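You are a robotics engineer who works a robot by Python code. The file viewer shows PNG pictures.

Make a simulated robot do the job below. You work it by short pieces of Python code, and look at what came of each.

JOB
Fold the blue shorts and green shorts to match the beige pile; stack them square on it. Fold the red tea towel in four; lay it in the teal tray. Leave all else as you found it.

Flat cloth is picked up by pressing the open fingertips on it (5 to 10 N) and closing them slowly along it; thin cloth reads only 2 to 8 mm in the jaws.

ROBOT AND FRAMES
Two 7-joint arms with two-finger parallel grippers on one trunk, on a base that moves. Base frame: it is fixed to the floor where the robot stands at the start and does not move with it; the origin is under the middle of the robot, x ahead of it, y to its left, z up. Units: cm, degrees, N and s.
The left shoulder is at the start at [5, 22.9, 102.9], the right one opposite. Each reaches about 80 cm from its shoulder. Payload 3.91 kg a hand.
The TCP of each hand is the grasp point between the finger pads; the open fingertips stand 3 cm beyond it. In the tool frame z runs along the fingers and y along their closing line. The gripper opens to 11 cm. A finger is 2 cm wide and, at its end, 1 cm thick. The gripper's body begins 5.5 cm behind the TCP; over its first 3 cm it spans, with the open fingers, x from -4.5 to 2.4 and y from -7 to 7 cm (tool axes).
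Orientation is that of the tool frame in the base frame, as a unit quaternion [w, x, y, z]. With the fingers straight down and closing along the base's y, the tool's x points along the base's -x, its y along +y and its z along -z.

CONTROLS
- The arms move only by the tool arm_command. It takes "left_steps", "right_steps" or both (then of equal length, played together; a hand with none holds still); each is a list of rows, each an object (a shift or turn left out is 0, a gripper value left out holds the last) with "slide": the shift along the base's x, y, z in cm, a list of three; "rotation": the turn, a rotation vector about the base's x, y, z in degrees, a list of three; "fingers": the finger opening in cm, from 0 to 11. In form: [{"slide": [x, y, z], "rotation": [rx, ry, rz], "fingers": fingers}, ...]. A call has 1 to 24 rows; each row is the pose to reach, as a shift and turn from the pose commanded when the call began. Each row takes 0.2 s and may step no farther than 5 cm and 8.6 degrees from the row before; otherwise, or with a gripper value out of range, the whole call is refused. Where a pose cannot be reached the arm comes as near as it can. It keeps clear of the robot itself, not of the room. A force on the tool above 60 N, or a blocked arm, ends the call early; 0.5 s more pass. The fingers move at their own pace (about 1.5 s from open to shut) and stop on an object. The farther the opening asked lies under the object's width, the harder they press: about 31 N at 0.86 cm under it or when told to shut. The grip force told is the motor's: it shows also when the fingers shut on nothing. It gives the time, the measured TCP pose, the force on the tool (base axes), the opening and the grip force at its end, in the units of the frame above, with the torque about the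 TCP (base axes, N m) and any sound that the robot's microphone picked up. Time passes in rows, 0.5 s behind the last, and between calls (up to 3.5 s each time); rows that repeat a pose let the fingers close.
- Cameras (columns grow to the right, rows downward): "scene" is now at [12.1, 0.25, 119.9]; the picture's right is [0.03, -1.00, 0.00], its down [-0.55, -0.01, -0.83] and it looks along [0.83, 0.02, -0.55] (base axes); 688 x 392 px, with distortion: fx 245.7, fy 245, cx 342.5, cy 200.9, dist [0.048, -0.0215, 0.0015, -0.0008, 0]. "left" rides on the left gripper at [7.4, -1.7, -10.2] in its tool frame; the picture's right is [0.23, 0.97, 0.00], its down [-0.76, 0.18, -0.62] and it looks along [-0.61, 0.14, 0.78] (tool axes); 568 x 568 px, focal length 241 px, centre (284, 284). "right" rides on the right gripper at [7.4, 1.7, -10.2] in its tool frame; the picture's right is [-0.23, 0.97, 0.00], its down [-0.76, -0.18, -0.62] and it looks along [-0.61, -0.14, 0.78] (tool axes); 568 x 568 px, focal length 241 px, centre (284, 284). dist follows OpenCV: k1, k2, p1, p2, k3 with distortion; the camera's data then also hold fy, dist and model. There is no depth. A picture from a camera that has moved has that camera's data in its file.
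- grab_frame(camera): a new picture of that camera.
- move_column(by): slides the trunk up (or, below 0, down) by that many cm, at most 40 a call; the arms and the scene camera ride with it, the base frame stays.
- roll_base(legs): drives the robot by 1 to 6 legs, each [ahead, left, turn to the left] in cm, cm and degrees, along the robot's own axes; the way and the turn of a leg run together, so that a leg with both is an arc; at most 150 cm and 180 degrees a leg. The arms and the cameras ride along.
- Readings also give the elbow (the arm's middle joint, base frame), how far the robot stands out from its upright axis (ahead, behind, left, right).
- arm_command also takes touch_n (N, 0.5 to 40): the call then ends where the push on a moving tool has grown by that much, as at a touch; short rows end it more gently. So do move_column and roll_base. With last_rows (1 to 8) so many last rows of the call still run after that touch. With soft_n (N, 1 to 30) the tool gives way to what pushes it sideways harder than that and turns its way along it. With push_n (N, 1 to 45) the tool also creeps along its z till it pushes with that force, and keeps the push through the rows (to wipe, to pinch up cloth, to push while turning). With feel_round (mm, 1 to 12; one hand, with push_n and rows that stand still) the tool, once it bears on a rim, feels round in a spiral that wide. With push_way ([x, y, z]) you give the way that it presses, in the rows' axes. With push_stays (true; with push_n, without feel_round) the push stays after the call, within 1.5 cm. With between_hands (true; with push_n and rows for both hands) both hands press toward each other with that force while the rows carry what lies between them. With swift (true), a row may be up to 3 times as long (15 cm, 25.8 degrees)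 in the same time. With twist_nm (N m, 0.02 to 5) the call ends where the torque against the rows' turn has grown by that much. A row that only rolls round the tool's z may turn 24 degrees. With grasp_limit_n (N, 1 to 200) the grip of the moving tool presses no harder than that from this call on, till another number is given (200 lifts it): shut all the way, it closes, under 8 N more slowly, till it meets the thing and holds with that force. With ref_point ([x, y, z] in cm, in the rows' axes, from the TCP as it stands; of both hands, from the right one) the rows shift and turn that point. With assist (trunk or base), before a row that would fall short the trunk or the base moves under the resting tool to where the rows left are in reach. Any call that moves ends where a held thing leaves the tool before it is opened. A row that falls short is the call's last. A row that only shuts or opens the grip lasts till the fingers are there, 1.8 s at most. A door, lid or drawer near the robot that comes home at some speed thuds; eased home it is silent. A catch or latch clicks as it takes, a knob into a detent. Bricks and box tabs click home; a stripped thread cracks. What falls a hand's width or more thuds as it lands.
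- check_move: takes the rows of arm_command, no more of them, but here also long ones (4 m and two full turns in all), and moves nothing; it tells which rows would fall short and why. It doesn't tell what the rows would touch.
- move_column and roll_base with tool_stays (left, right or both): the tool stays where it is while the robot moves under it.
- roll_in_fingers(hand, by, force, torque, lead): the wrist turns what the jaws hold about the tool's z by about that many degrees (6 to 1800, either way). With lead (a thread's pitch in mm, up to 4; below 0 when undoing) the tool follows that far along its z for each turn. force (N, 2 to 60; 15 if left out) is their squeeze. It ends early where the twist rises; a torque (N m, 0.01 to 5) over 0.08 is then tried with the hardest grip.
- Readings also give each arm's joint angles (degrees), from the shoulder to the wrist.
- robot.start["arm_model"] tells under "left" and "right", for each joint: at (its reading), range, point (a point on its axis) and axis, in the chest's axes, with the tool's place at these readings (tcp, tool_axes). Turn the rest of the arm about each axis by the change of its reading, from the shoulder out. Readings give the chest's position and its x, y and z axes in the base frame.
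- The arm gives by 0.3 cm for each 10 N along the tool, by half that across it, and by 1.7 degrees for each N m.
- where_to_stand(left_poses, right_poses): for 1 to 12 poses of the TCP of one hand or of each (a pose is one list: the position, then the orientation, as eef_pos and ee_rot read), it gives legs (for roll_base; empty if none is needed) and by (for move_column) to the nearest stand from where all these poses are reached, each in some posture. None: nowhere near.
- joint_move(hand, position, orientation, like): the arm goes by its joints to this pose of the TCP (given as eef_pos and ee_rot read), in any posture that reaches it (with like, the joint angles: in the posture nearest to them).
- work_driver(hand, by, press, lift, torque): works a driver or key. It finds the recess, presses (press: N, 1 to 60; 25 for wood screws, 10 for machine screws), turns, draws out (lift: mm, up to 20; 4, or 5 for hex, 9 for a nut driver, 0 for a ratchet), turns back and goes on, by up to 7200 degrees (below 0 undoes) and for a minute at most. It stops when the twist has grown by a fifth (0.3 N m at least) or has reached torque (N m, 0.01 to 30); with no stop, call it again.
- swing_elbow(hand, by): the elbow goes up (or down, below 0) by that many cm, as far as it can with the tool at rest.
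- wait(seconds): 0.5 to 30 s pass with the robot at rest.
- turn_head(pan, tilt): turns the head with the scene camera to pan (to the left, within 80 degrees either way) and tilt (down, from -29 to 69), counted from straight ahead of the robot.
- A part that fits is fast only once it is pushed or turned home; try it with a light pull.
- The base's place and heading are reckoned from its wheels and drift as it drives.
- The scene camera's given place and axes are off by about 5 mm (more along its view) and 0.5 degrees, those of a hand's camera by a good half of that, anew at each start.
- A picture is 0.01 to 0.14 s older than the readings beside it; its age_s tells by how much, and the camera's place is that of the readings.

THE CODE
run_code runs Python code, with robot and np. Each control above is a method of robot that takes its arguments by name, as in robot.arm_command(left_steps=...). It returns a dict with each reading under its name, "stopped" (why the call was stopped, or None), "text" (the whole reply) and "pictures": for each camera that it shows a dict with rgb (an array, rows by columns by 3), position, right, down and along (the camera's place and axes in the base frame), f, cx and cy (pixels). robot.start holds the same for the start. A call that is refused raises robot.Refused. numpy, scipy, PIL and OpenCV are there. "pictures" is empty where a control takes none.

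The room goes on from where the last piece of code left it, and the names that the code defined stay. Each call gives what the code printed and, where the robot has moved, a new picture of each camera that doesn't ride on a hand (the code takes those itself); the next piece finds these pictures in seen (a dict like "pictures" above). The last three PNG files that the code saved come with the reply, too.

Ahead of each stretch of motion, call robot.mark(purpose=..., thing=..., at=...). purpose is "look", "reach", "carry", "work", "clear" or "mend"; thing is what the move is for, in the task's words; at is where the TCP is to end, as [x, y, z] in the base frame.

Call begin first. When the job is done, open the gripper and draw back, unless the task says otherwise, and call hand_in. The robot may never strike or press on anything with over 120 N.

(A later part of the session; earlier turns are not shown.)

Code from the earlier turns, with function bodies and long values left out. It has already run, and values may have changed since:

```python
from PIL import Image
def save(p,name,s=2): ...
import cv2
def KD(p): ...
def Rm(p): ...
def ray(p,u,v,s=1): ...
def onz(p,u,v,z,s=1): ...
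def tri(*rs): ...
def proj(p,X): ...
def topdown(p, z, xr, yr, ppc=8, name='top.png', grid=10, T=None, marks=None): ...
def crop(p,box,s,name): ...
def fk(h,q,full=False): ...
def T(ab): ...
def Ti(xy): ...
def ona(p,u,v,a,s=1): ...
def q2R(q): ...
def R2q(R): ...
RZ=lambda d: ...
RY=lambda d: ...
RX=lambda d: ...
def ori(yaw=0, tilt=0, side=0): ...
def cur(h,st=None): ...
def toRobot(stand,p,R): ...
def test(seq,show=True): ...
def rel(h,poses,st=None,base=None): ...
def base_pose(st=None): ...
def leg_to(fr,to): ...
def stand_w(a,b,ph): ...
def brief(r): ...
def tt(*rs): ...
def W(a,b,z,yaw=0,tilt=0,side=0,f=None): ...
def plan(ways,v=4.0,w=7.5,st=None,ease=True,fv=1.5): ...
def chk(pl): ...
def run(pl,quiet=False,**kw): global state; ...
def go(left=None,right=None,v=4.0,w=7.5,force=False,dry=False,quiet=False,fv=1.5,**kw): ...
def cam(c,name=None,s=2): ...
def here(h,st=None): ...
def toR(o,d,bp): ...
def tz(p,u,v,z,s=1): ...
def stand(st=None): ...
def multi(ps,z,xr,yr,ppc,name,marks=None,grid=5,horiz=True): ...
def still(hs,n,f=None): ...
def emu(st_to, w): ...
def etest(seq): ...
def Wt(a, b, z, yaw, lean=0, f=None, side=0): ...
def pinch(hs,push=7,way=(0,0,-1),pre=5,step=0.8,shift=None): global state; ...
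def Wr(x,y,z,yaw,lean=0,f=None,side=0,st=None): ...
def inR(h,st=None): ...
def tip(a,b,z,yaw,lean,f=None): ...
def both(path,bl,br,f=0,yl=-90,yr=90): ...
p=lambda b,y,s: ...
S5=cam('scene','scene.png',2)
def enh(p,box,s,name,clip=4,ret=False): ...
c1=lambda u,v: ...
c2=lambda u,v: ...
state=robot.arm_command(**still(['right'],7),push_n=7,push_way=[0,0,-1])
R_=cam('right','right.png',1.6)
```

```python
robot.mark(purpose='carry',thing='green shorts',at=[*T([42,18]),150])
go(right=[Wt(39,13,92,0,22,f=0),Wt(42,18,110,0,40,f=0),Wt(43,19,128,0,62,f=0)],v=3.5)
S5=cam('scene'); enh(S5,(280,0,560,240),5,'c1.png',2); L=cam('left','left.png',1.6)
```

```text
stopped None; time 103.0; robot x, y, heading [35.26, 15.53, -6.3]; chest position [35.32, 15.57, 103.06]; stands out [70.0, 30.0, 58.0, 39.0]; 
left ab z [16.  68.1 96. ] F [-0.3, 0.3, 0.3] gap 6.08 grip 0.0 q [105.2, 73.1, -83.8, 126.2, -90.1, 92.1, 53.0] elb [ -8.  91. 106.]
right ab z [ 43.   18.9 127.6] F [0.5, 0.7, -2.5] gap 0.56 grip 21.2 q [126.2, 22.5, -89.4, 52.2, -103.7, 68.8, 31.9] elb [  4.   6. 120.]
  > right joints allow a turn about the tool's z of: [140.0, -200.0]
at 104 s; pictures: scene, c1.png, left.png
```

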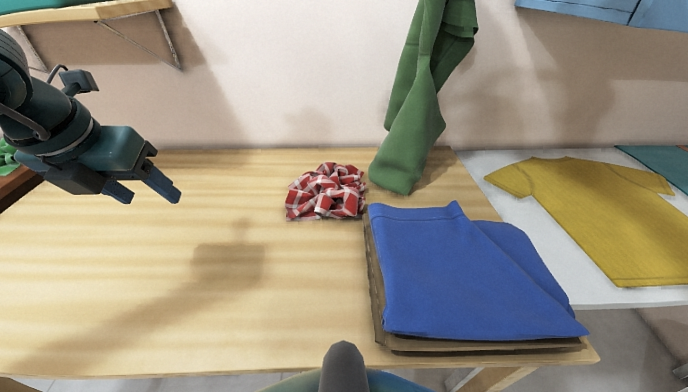

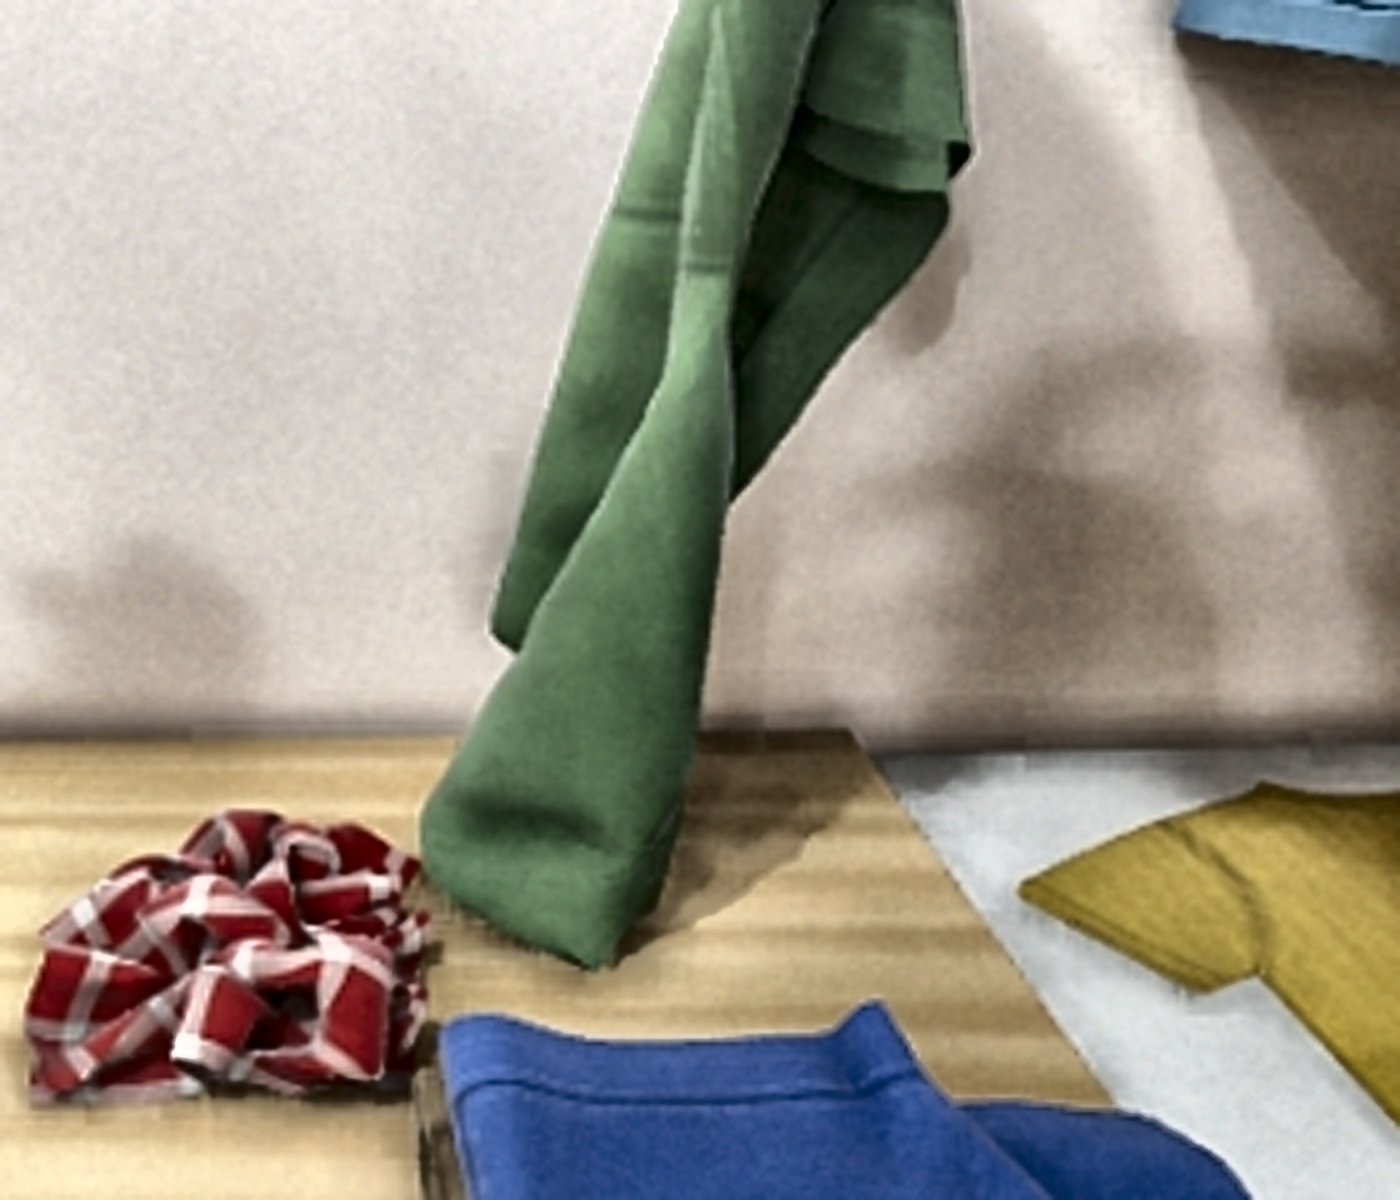

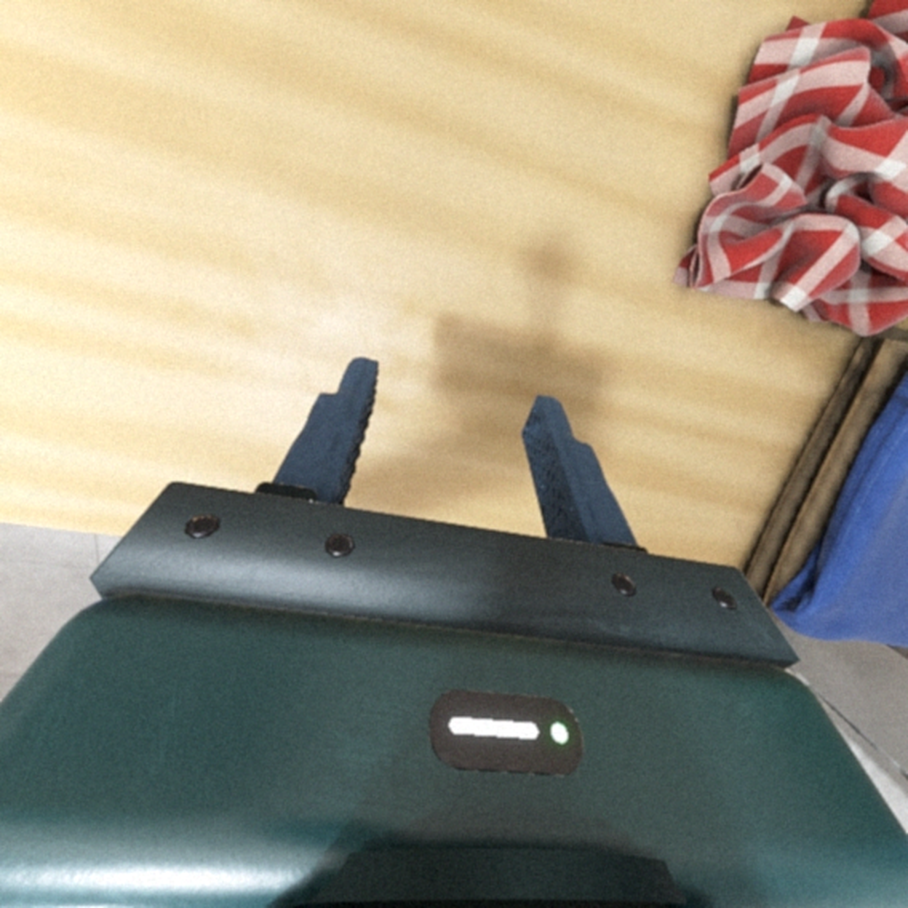

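```python
state=robot.move_column(by=22); brief(state)
S5=cam('scene'); enh(S5,(300,0,540,240),5,'c1.png',2); L=cam('left','left.png',1.6); R_=cam('right','right.png',1.6)
```

```text
stopped None; time 110.7; robot x, y, heading [35.26, 15.53, -6.3]; chest position [35.36, 15.56, 125.02]; stands out [70.0, 30.0, 58.0, 39.0]; 
left ab z [ 16.1  68.1 117.8] F [-0.1, 0.2, 0.3] gap 6.08 grip 0.0 q [105.6, 73.1, -84.5, 126.2, -90.2, 91.9, 53.1] elb [ -8.  91. 128.]
right ab z [ 43.1  18.9 149.4] F [0.8, 0.9, -2.7] gap 0.56 grip 21.3 q [126.9, 22.5, -91.2, 52.1, -102.3, 68.0, 32.0] elb [  4.   6. 143.]
at 112 s; pictures: scene, c1.png, left.png, right.png
```

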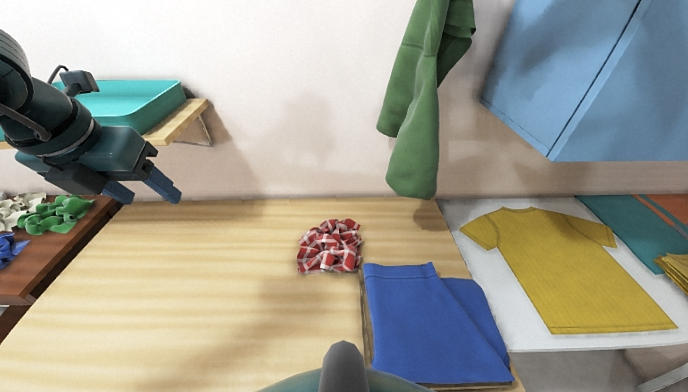

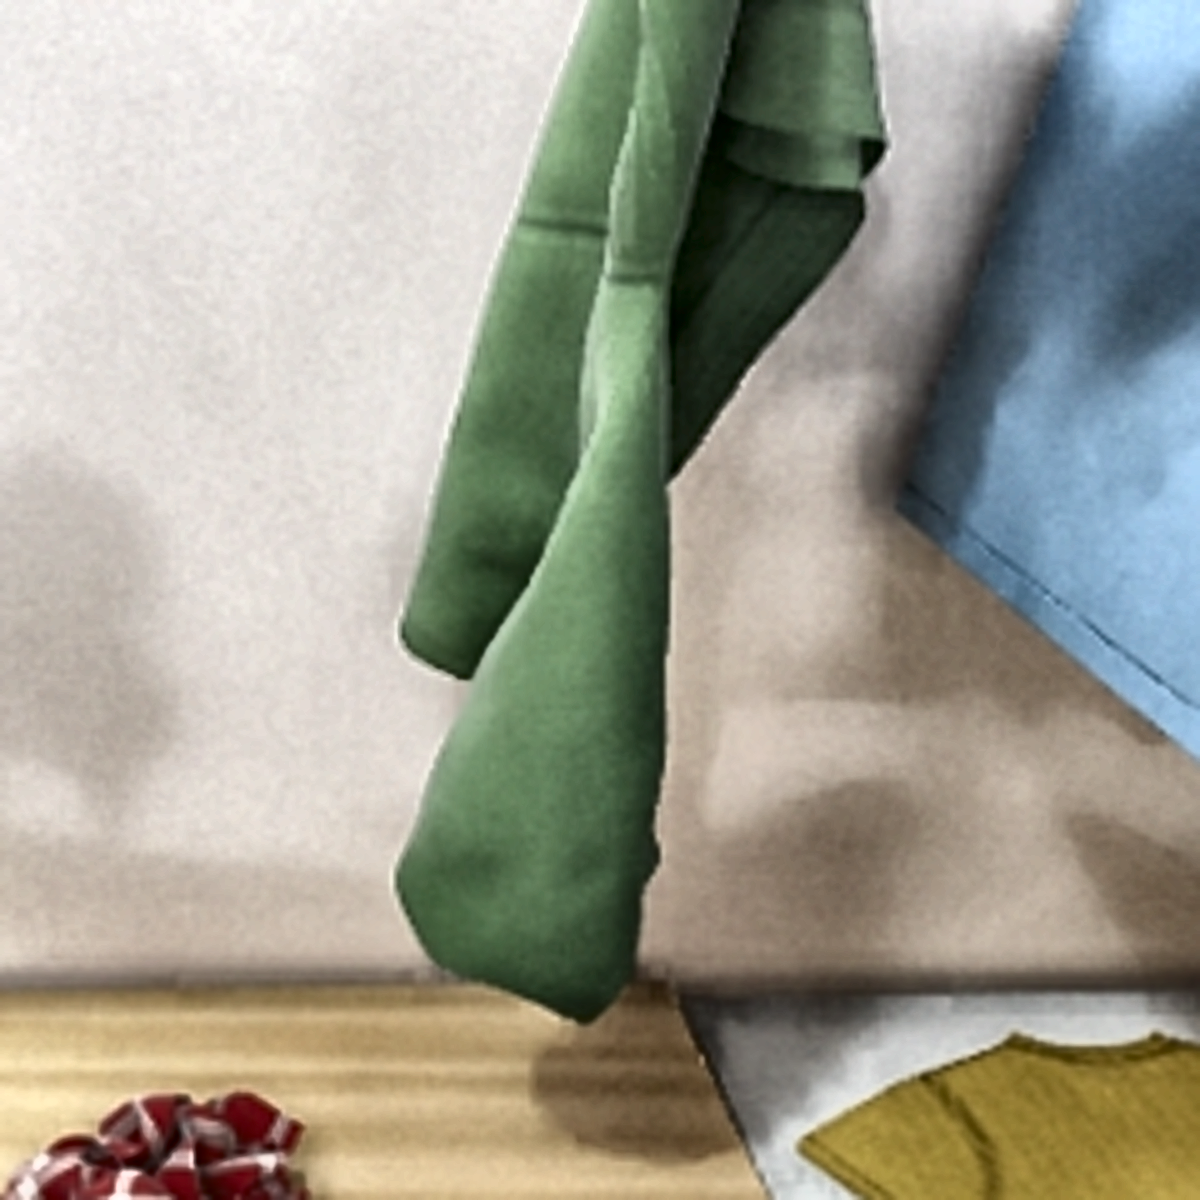

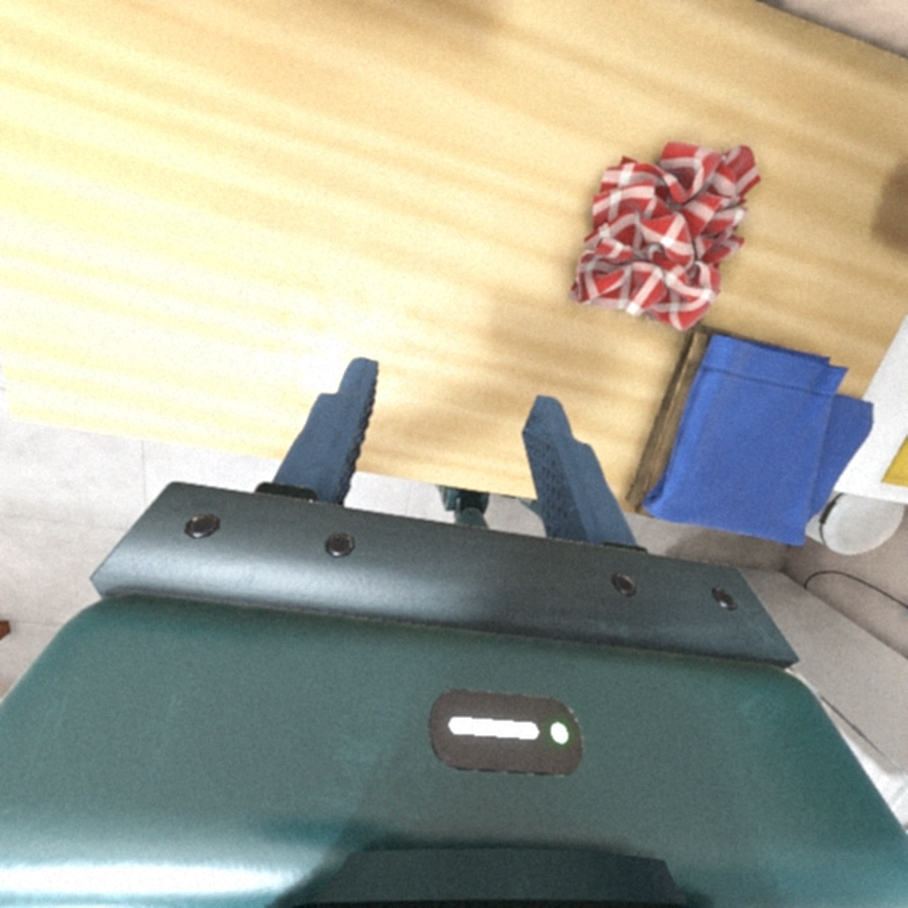

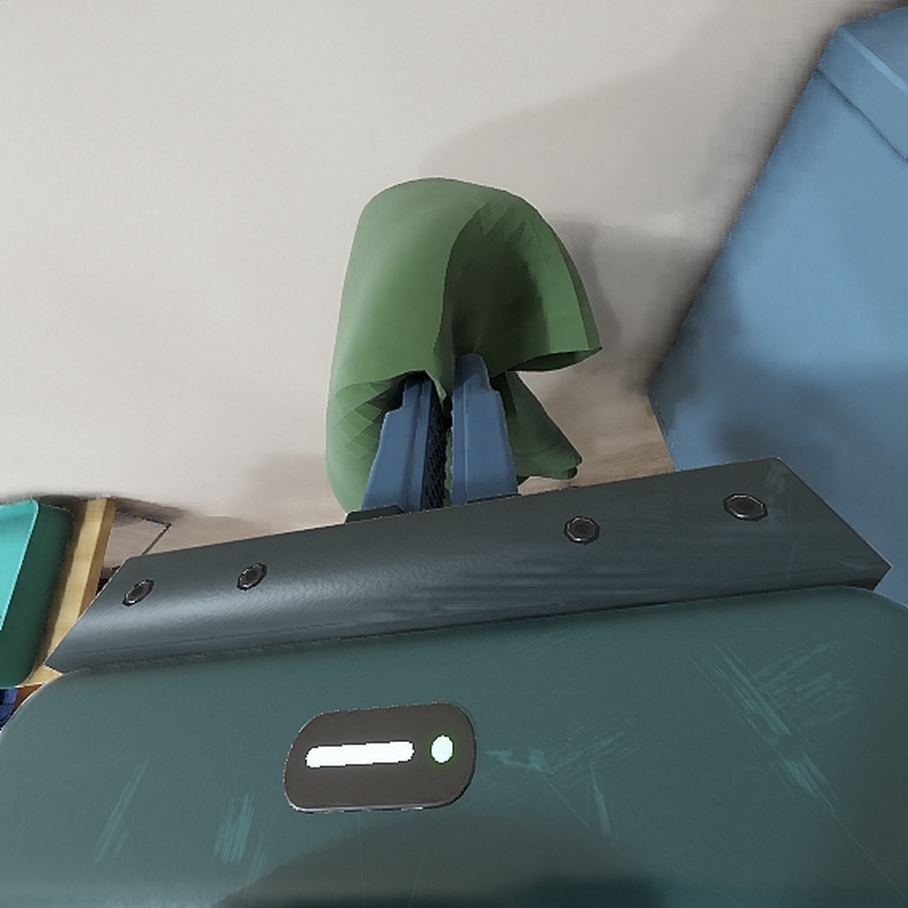

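```python
S_tray=S5
robot.mark(purpose='carry',thing='green shorts',at=[*T([10,104]),88])
go(right=[Wt(26,12,148,0,48,f=0)],left=[Wt(8,76,114,0,15,f=6)],v=2.5,quiet=True)
state=robot.roll_base(legs=[leg_to(base_pose(),stand_w(-25,88,0))]); brief(state); print(stand())
S5=cam('scene','scene.png',2)
```

```text
stopped None; time 119.6; robot x, y, heading [39.4, 65.38, -5.5]; chest position [39.68, 65.15, 125.05]; stands out [53.0, 30.0, 60.0, 50.0]; 
left ab z [  6.6 126.3 114.1] F [-0.1, 0.4, 0.3] gap 6.08 grip 0.0 q [102.2, 97.1, -83.9, 134.8, -87.7, 91.8, 38.1] elb [-22. 143. 125.]
right ab z [ 25.5  62.5 148.1] F [0.6, 0.4, -2.5] gap 0.56 grip 21.0 q [136.6, 46.8, -86.3, 85.7, -91.1, 92.4, 38.8] elb [ -4.  45. 142.]
[-25.23389838  88.92950451   0.5       ]
at 120 s; pictures: scene, scene.png
```

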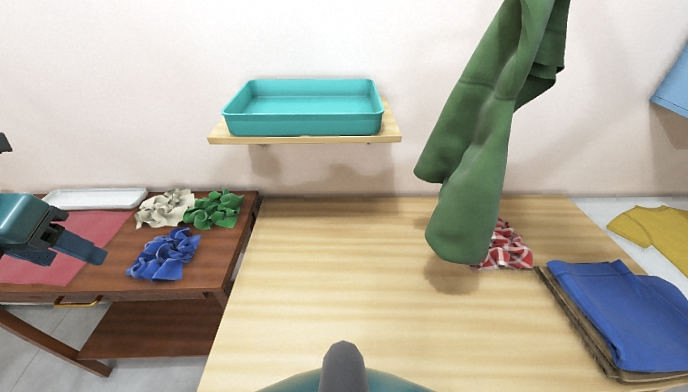

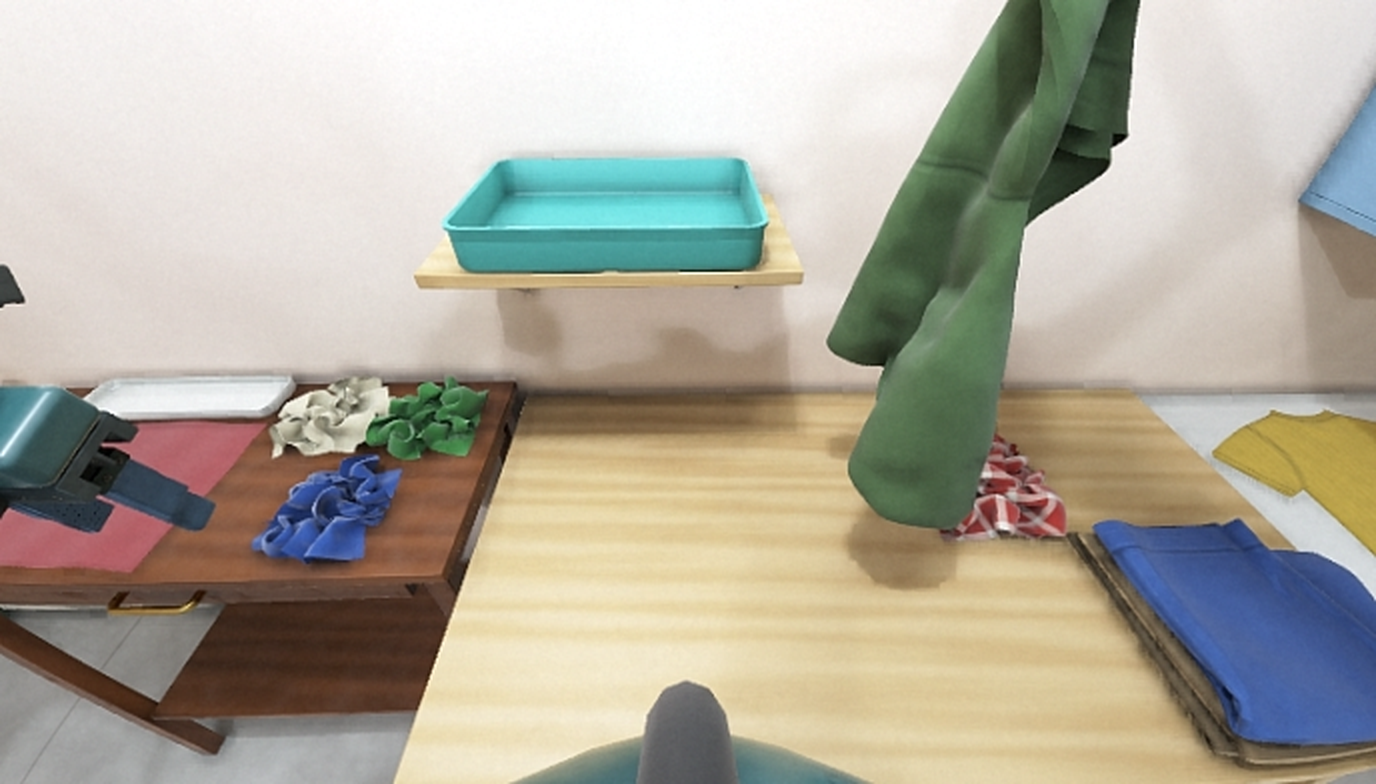

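```python
S_tray2=S5
go(right=[Wt(25,67,134,0,38,f=0),Wt(23,81,117,-10,25,f=0),Wt(21,95,100,-20,15,f=0),Wt(19,106,87,-25,10,f=0)],v=3.5)
S5=cam('scene'); enh(S5,(200,180,540,392),4,'c1.png',2); L=cam('left'); R_=cam('right','right.png',1.6)
```

```text
stopped None; time 128.3; robot x, y, heading [39.4, 65.39, -5.5]; chest position [39.68, 65.15, 125.04]; stands out [50.0, 30.0, 60.0, 30.0]; 
left ab z [  6.6 126.2 114.1] F [-0.1, 0.5, 0.4] gap 6.08 grip 0.1 q [102.2, 97.0, -83.9, 134.8, -87.7, 91.9, 38.1] elb [-22. 143. 125.]
right ab z [ 18.9 105.9  87. ] F [0.2, -0.2, -0.5] gap 0.53 grip 20.7 q [73.3, -20.8, -110.0, 51.6, -104.8, 67.3, 105.6] elb [  7.  79. 116.]
  > right joints allow a turn about the tool's z of: [70.0, -270.0]
at 128 s; pictures: scene, c1.png, right.png
```

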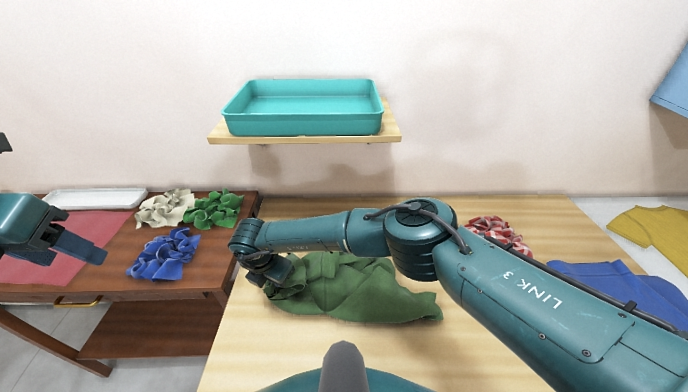

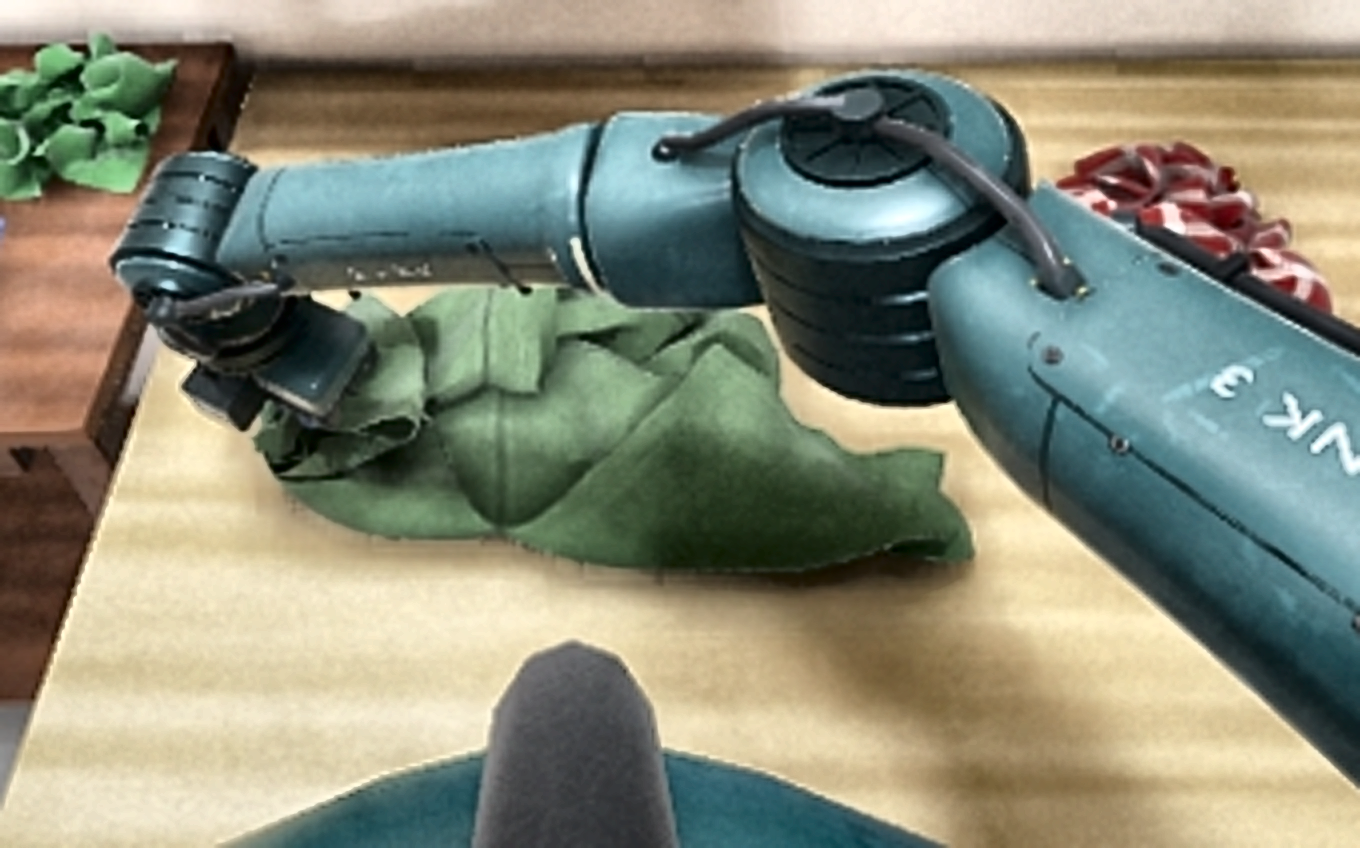

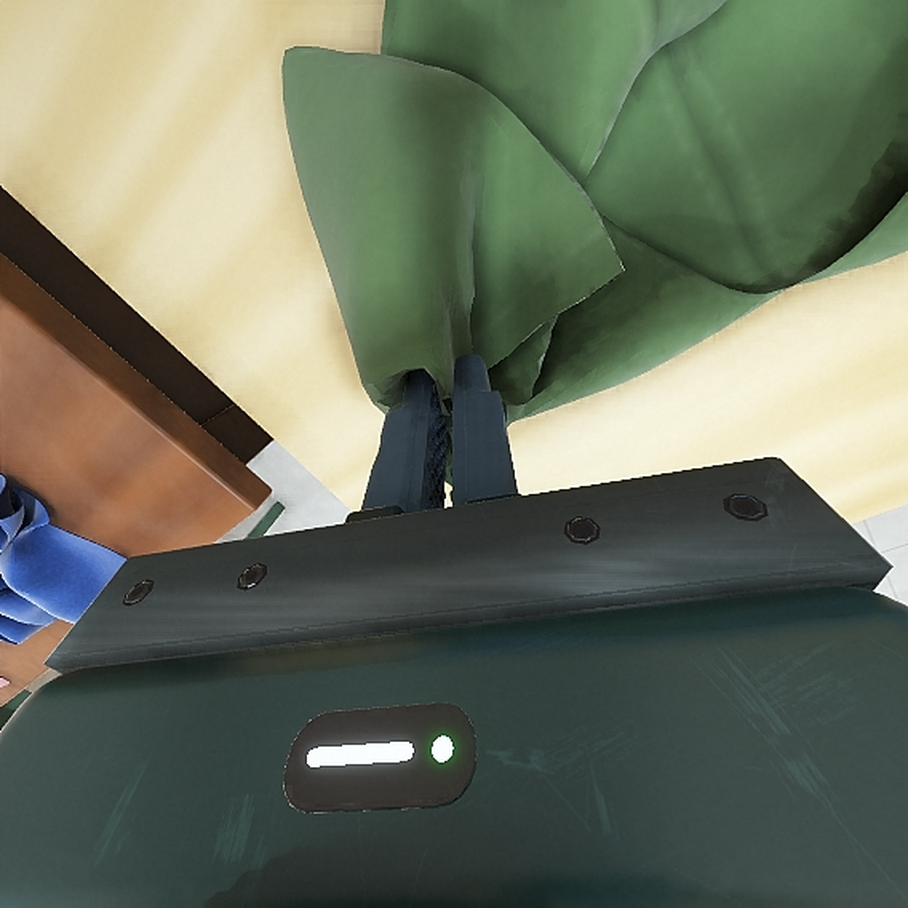

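```python
robot.mark(purpose='reach',thing='green shorts',at=[*T([24,82]),99])
go(right=[Wt(18.9,106,87.3,-25,10,f=4),Wt(18,104,94,-18,15,f=5),Wt(22,80,100,0,25,f=5)],v=3.5,fv=2)
S5=cam('scene'); enh(S5,(230,200,480,350),5,'c1.png',2); R_=cam('right'); enh(R_,(0,0,568,330),2.6,'c2.png',3)
```

```text
stopped None; time 131.5; robot x, y, heading [39.4, 65.4, -5.5]; chest position [39.69, 65.16, 124.97]; stands out [51.0, 30.0, 60.0, 43.0]; 
left ab z [  6.6 126.3 114.1] F [0.0, 0.4, 0.3] gap 6.08 grip 0.1 q [102.3, 97.0, -83.9, 134.7, -87.6, 91.9, 38.1] elb [-22. 143. 125.]
right ab z [ 22.  80. 100.] F [0.2, 0.4, 0.1] gap 4.99 grip 0.1 q [100.8, 28.3, -117.2, 112.4, -117.0, 65.3, 94.0] elb [  8.  53. 129.]
  > right joints allow a turn about the tool's z of: [120.0, -280.0]
at 131 s; pictures: scene, c1.png, c2.png
```

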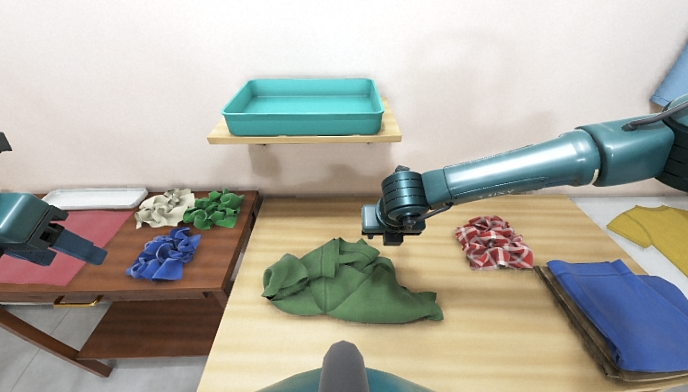

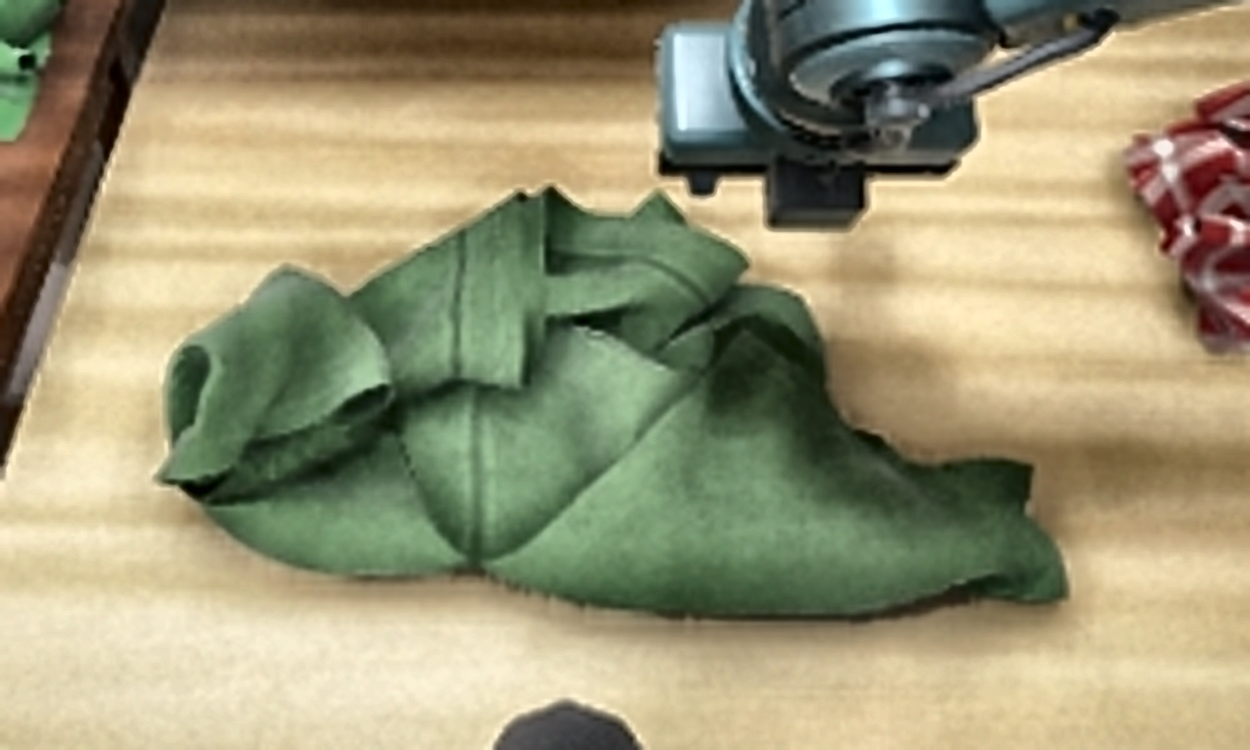

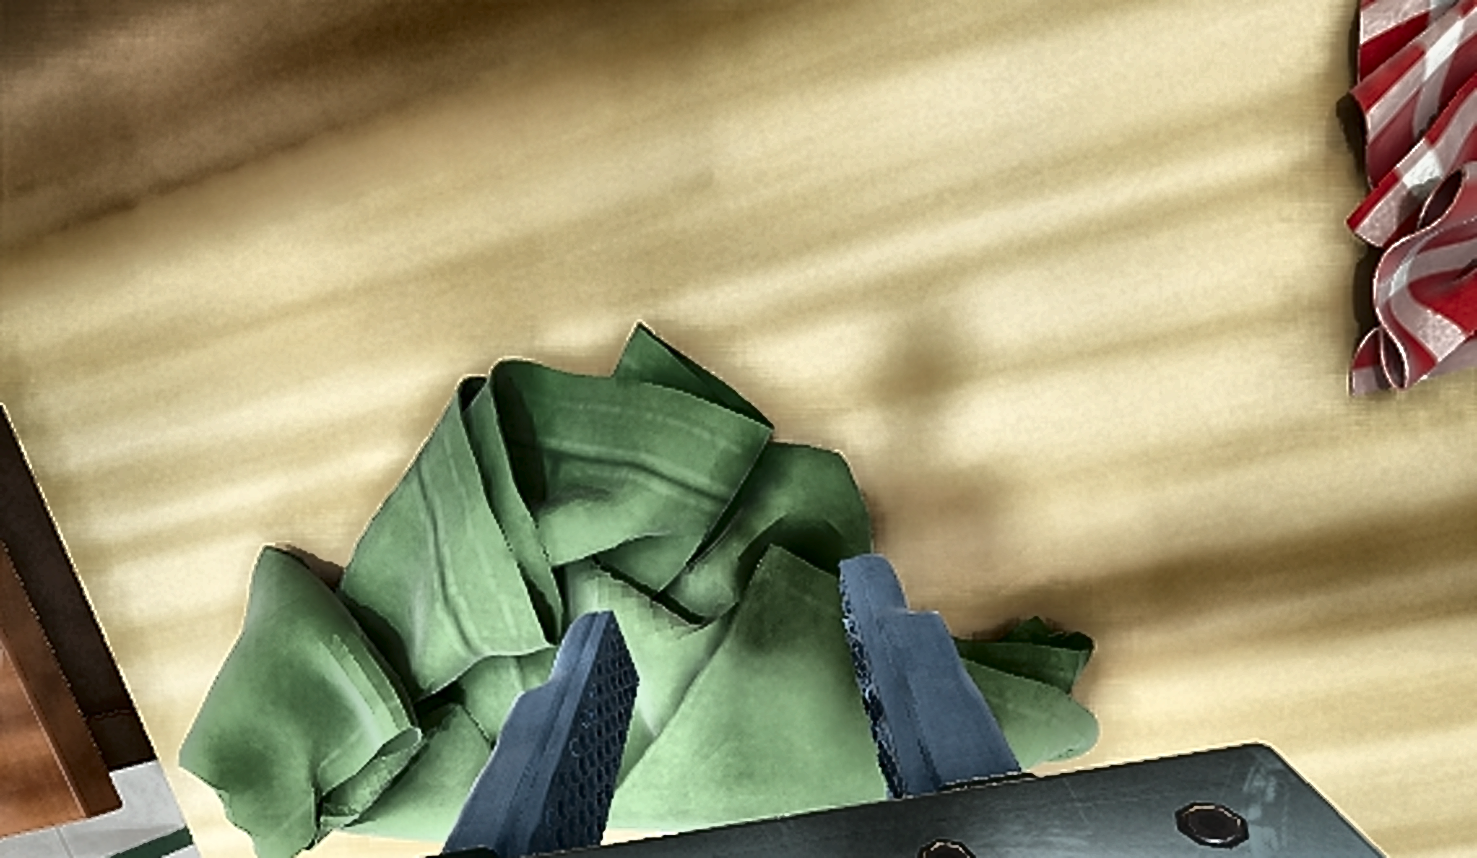

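```python
c1=lambda u,v:ray(S5,230+u/5,200+v/5); c2=lambda u,v:ray(R_,u/2.6,v/2.6)
print('A',tt(c1(525,385),c2(548,645)),'A band',tt(c1(460,378),c2(472,660)))
print('fold12',tt(c1(522,190),c2(465,378)),tt(c1(552,185),c2(505,360)))
print('fold23',tt(c1(749,262),c2(773,428)),'B',tt(c1(660,188),c2(639,322)))
topdown(R_,79.5,(8,42),(66,108),30,'top.png',2,T)
enh(R_,(150,110,330,280),7,'c2.png',3)
```

```text
A (array([23.7, 91.9, 79.1]), [0.56, 0.56]) A band (array([23.6, 95.6, 80.2]), [0.79, 0.79])
fold12 (array([37.2, 92.4, 79.4]), [0.41, 0.41]) (array([37.8, 90.4, 79.1]), [0.25, 0.25])
fold23 (array([31.9, 78.2, 78.9]), [0.06, 0.06]) B (array([38. , 83.5, 78.6]), [0.27, 0.27])
at 131 s; pictures: top.png, c2.png
```

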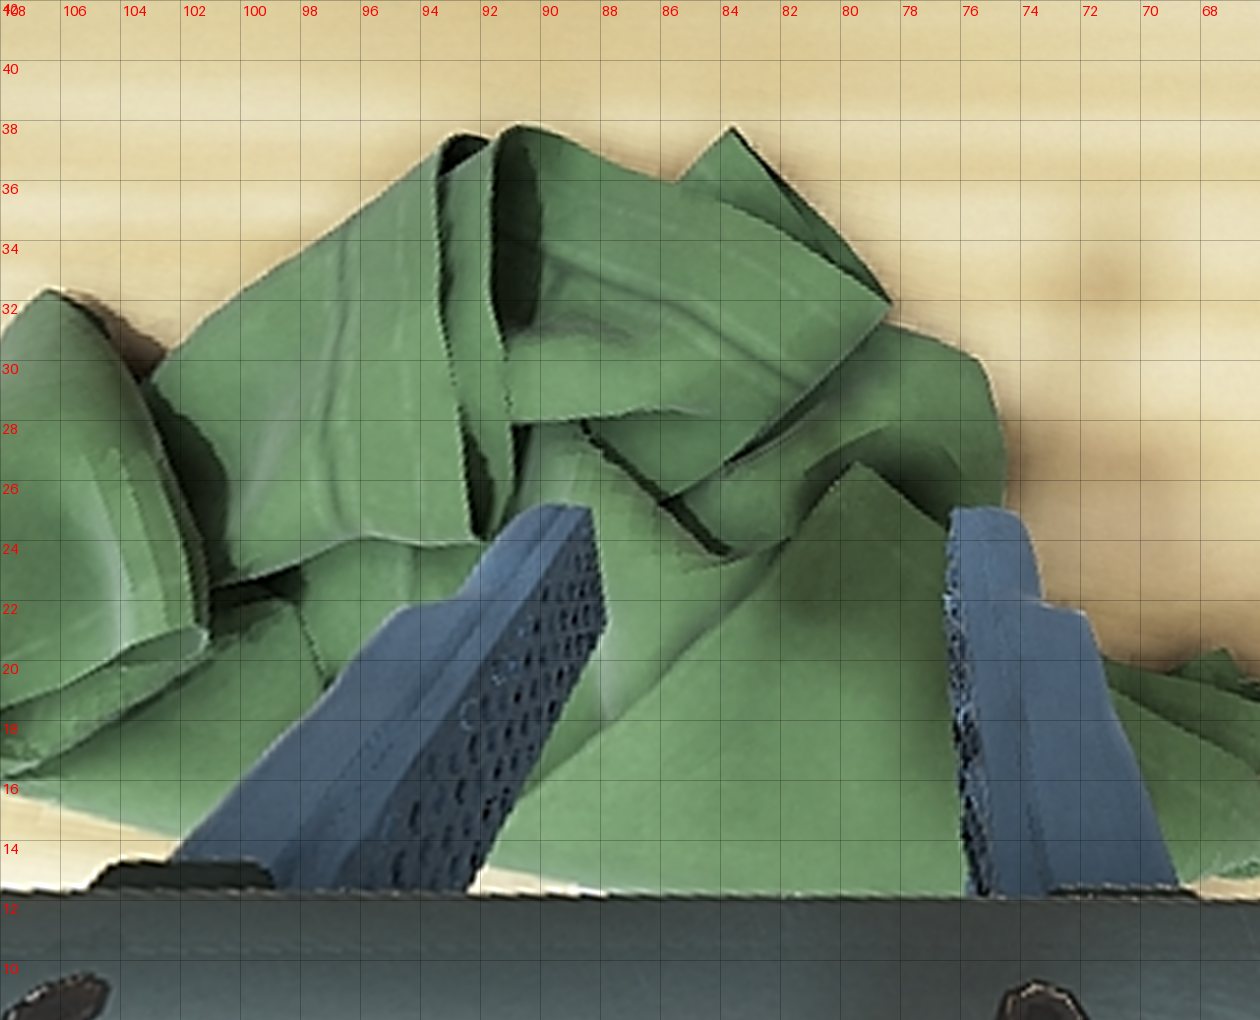

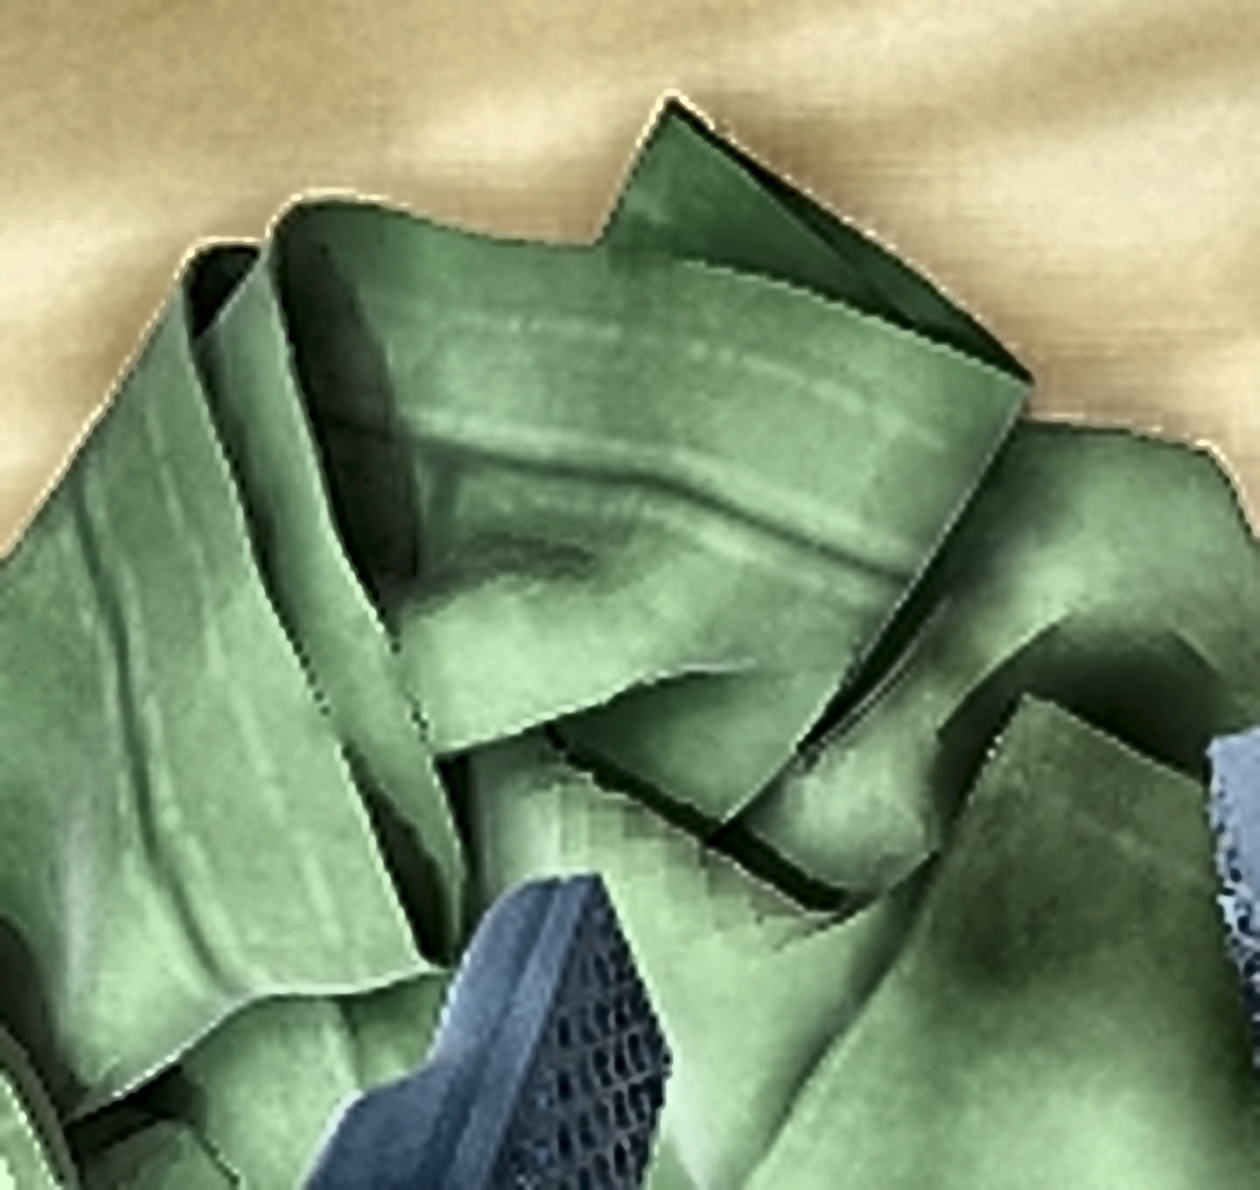

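```python
robot.mark(purpose='reach',thing='green shorts',at=[*T([25.5,95]),82])
state=robot.move_column(by=-20,tool_stays='right'); brief(state)
go(right=[Wt(24,91,93,-50,8,f=5.5),Wt(25.5,95,86,-88,0,f=5.5)],v=3.5)
R_=cam('right','right.png',2); S5=cam('scene')
multi([R_,S5],79.5,(12,42),(80,110),24,'top.png',[here('right')],2)
```

```text
stopped None; time 134.9; robot x, y, heading [39.4, 65.39, -5.5]; chest position [39.68, 65.15, 105.05]; stands out [51.0, 30.0, 60.0, 44.0]; 
left ab z [  6.5 126.3  94.2] F [0.0, 0.3, 0.5] gap 6.08 grip 0.1 q [102.2, 97.1, -83.8, 134.8, -87.6, 91.9, 38.1] elb [-22. 143. 105.]
right ab z [ 22.1  80.  100.1] F [0.3, 0.5, -0.1] gap 4.99 grip 0.1 q [121.0, 31.4, -103.0, 109.5, -88.8, 79.4, 78.1] elb [  4.  52. 119.]
stopped None; time 138.1; robot x, y, heading [39.4, 65.39, -5.5]; chest position [39.68, 65.16, 105.08]; stands out [56.0, 30.0, 60.0, 30.0]; 
left ab z [  6.5 126.3  94.2] F [-0.1, 0.1, 0.6] gap 6.08 grip 0.0 q [102.2, 97.1, -83.9, 134.8, -87.7, 91.8, 38.1] elb [-22. 143. 105.]
right ab z [25.5 95.  85.9] F [0.4, -0.1, -0.1] gap 5.58 grip 0.1 q [100.2, -1.8, -106.9, 64.5, -72.6, 79.0, 151.7] elb [ 11.  69. 110.]
  > right joints allow a turn about the tool's z of: [20.0, -320.0]
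at 138 s; pictures: scene, right.png, top.png
```

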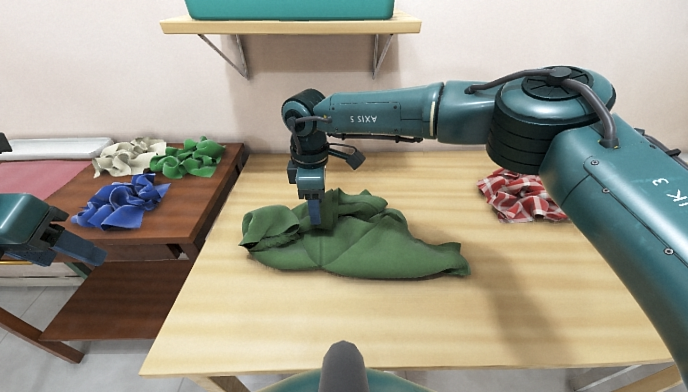

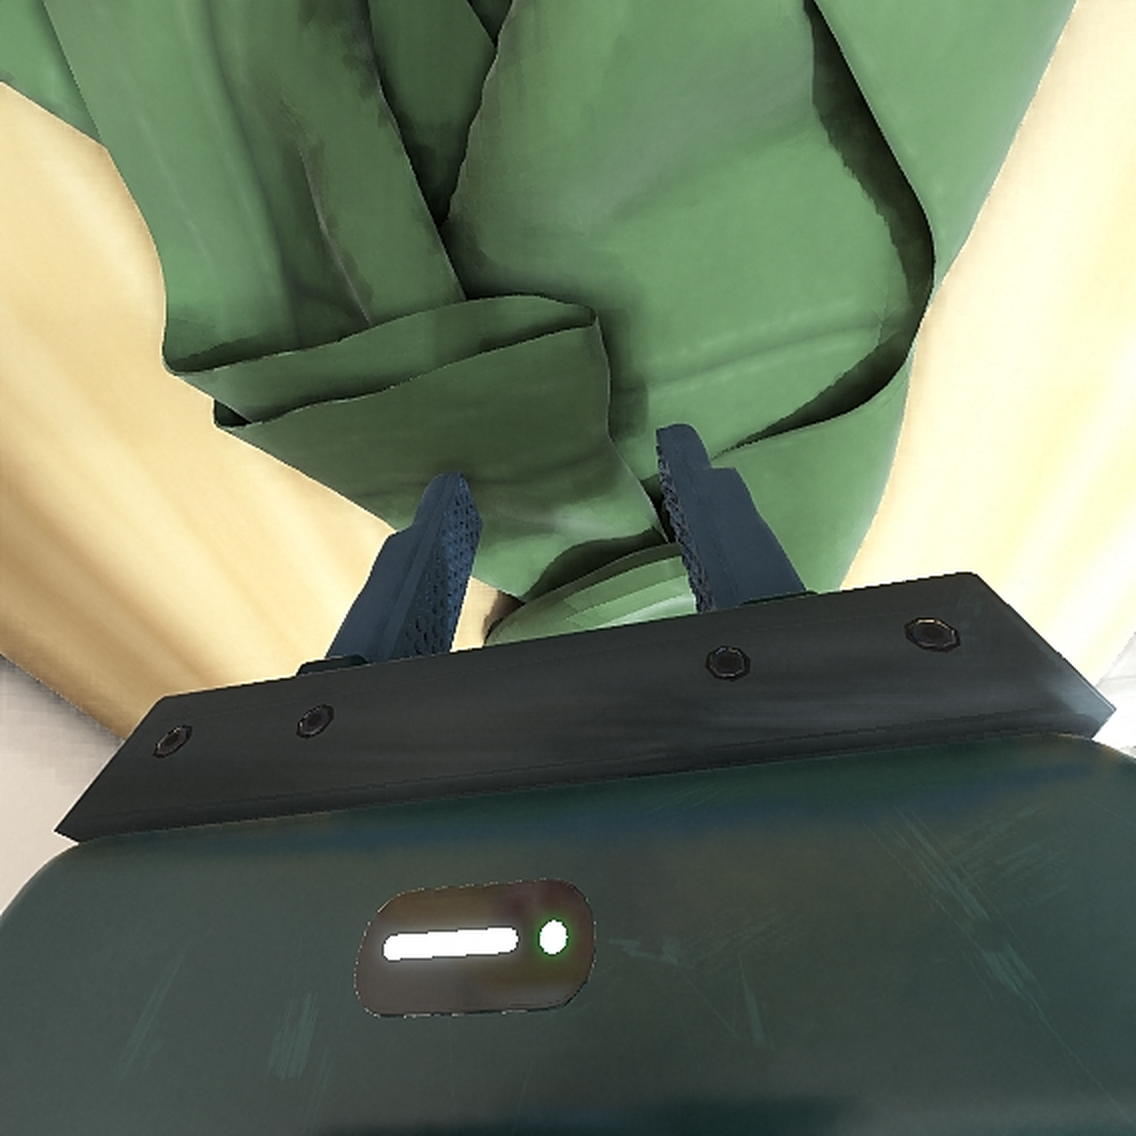

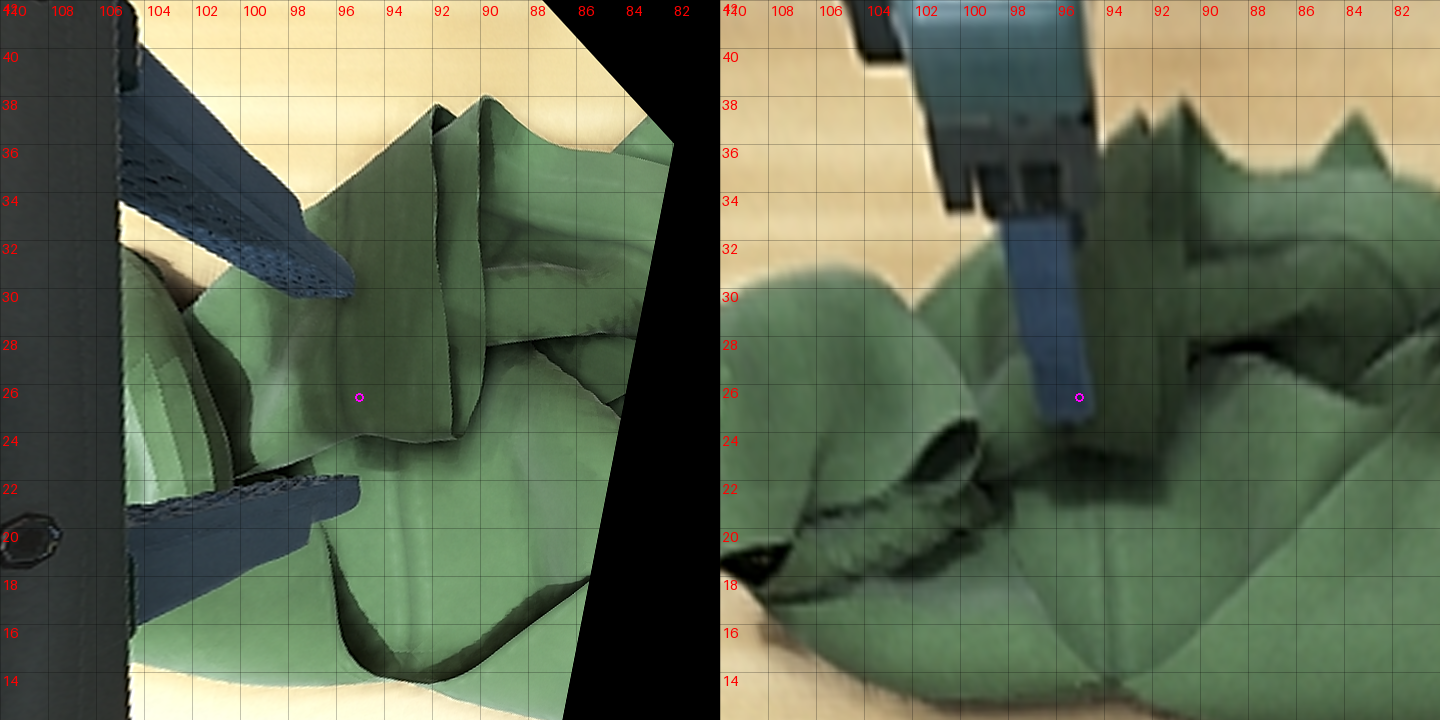

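```python
go(right=[Wt(25.4,93.8,83,-88,0,f=5.5)],v=1.5,quiet=True)
state=robot.arm_command(**still(['right'],12),push_n=3,push_way=[0,0,-1]); brief(state)
R_=cam('right','right.png',2)
```

```text
stopped None; time 142.2; robot x, y, heading [39.4, 65.39, -5.5]; chest position [39.67, 65.15, 105.08]; stands out [56.0, 30.0, 60.0, 30.0]; 
left ab z [  6.5 126.3  94.2] F [0.0, 0.3, 0.6] gap 6.08 grip 0.0 q [102.2, 97.1, -83.9, 134.8, -87.7, 91.8, 38.1] elb [-22. 143. 105.]
right ab z [25.4 93.8 81.5] F [0.4, 0.2, 0.4] gap 5.49 grip 0.1 q [96.6, -0.5, -109.9, 66.7, -75.9, 74.7, 152.7] elb [ 11.  68. 108.]
  > right joints allow a turn about the tool's z of: [20.0, -320.0]
at 142 s; pictures: scene, right.png
```

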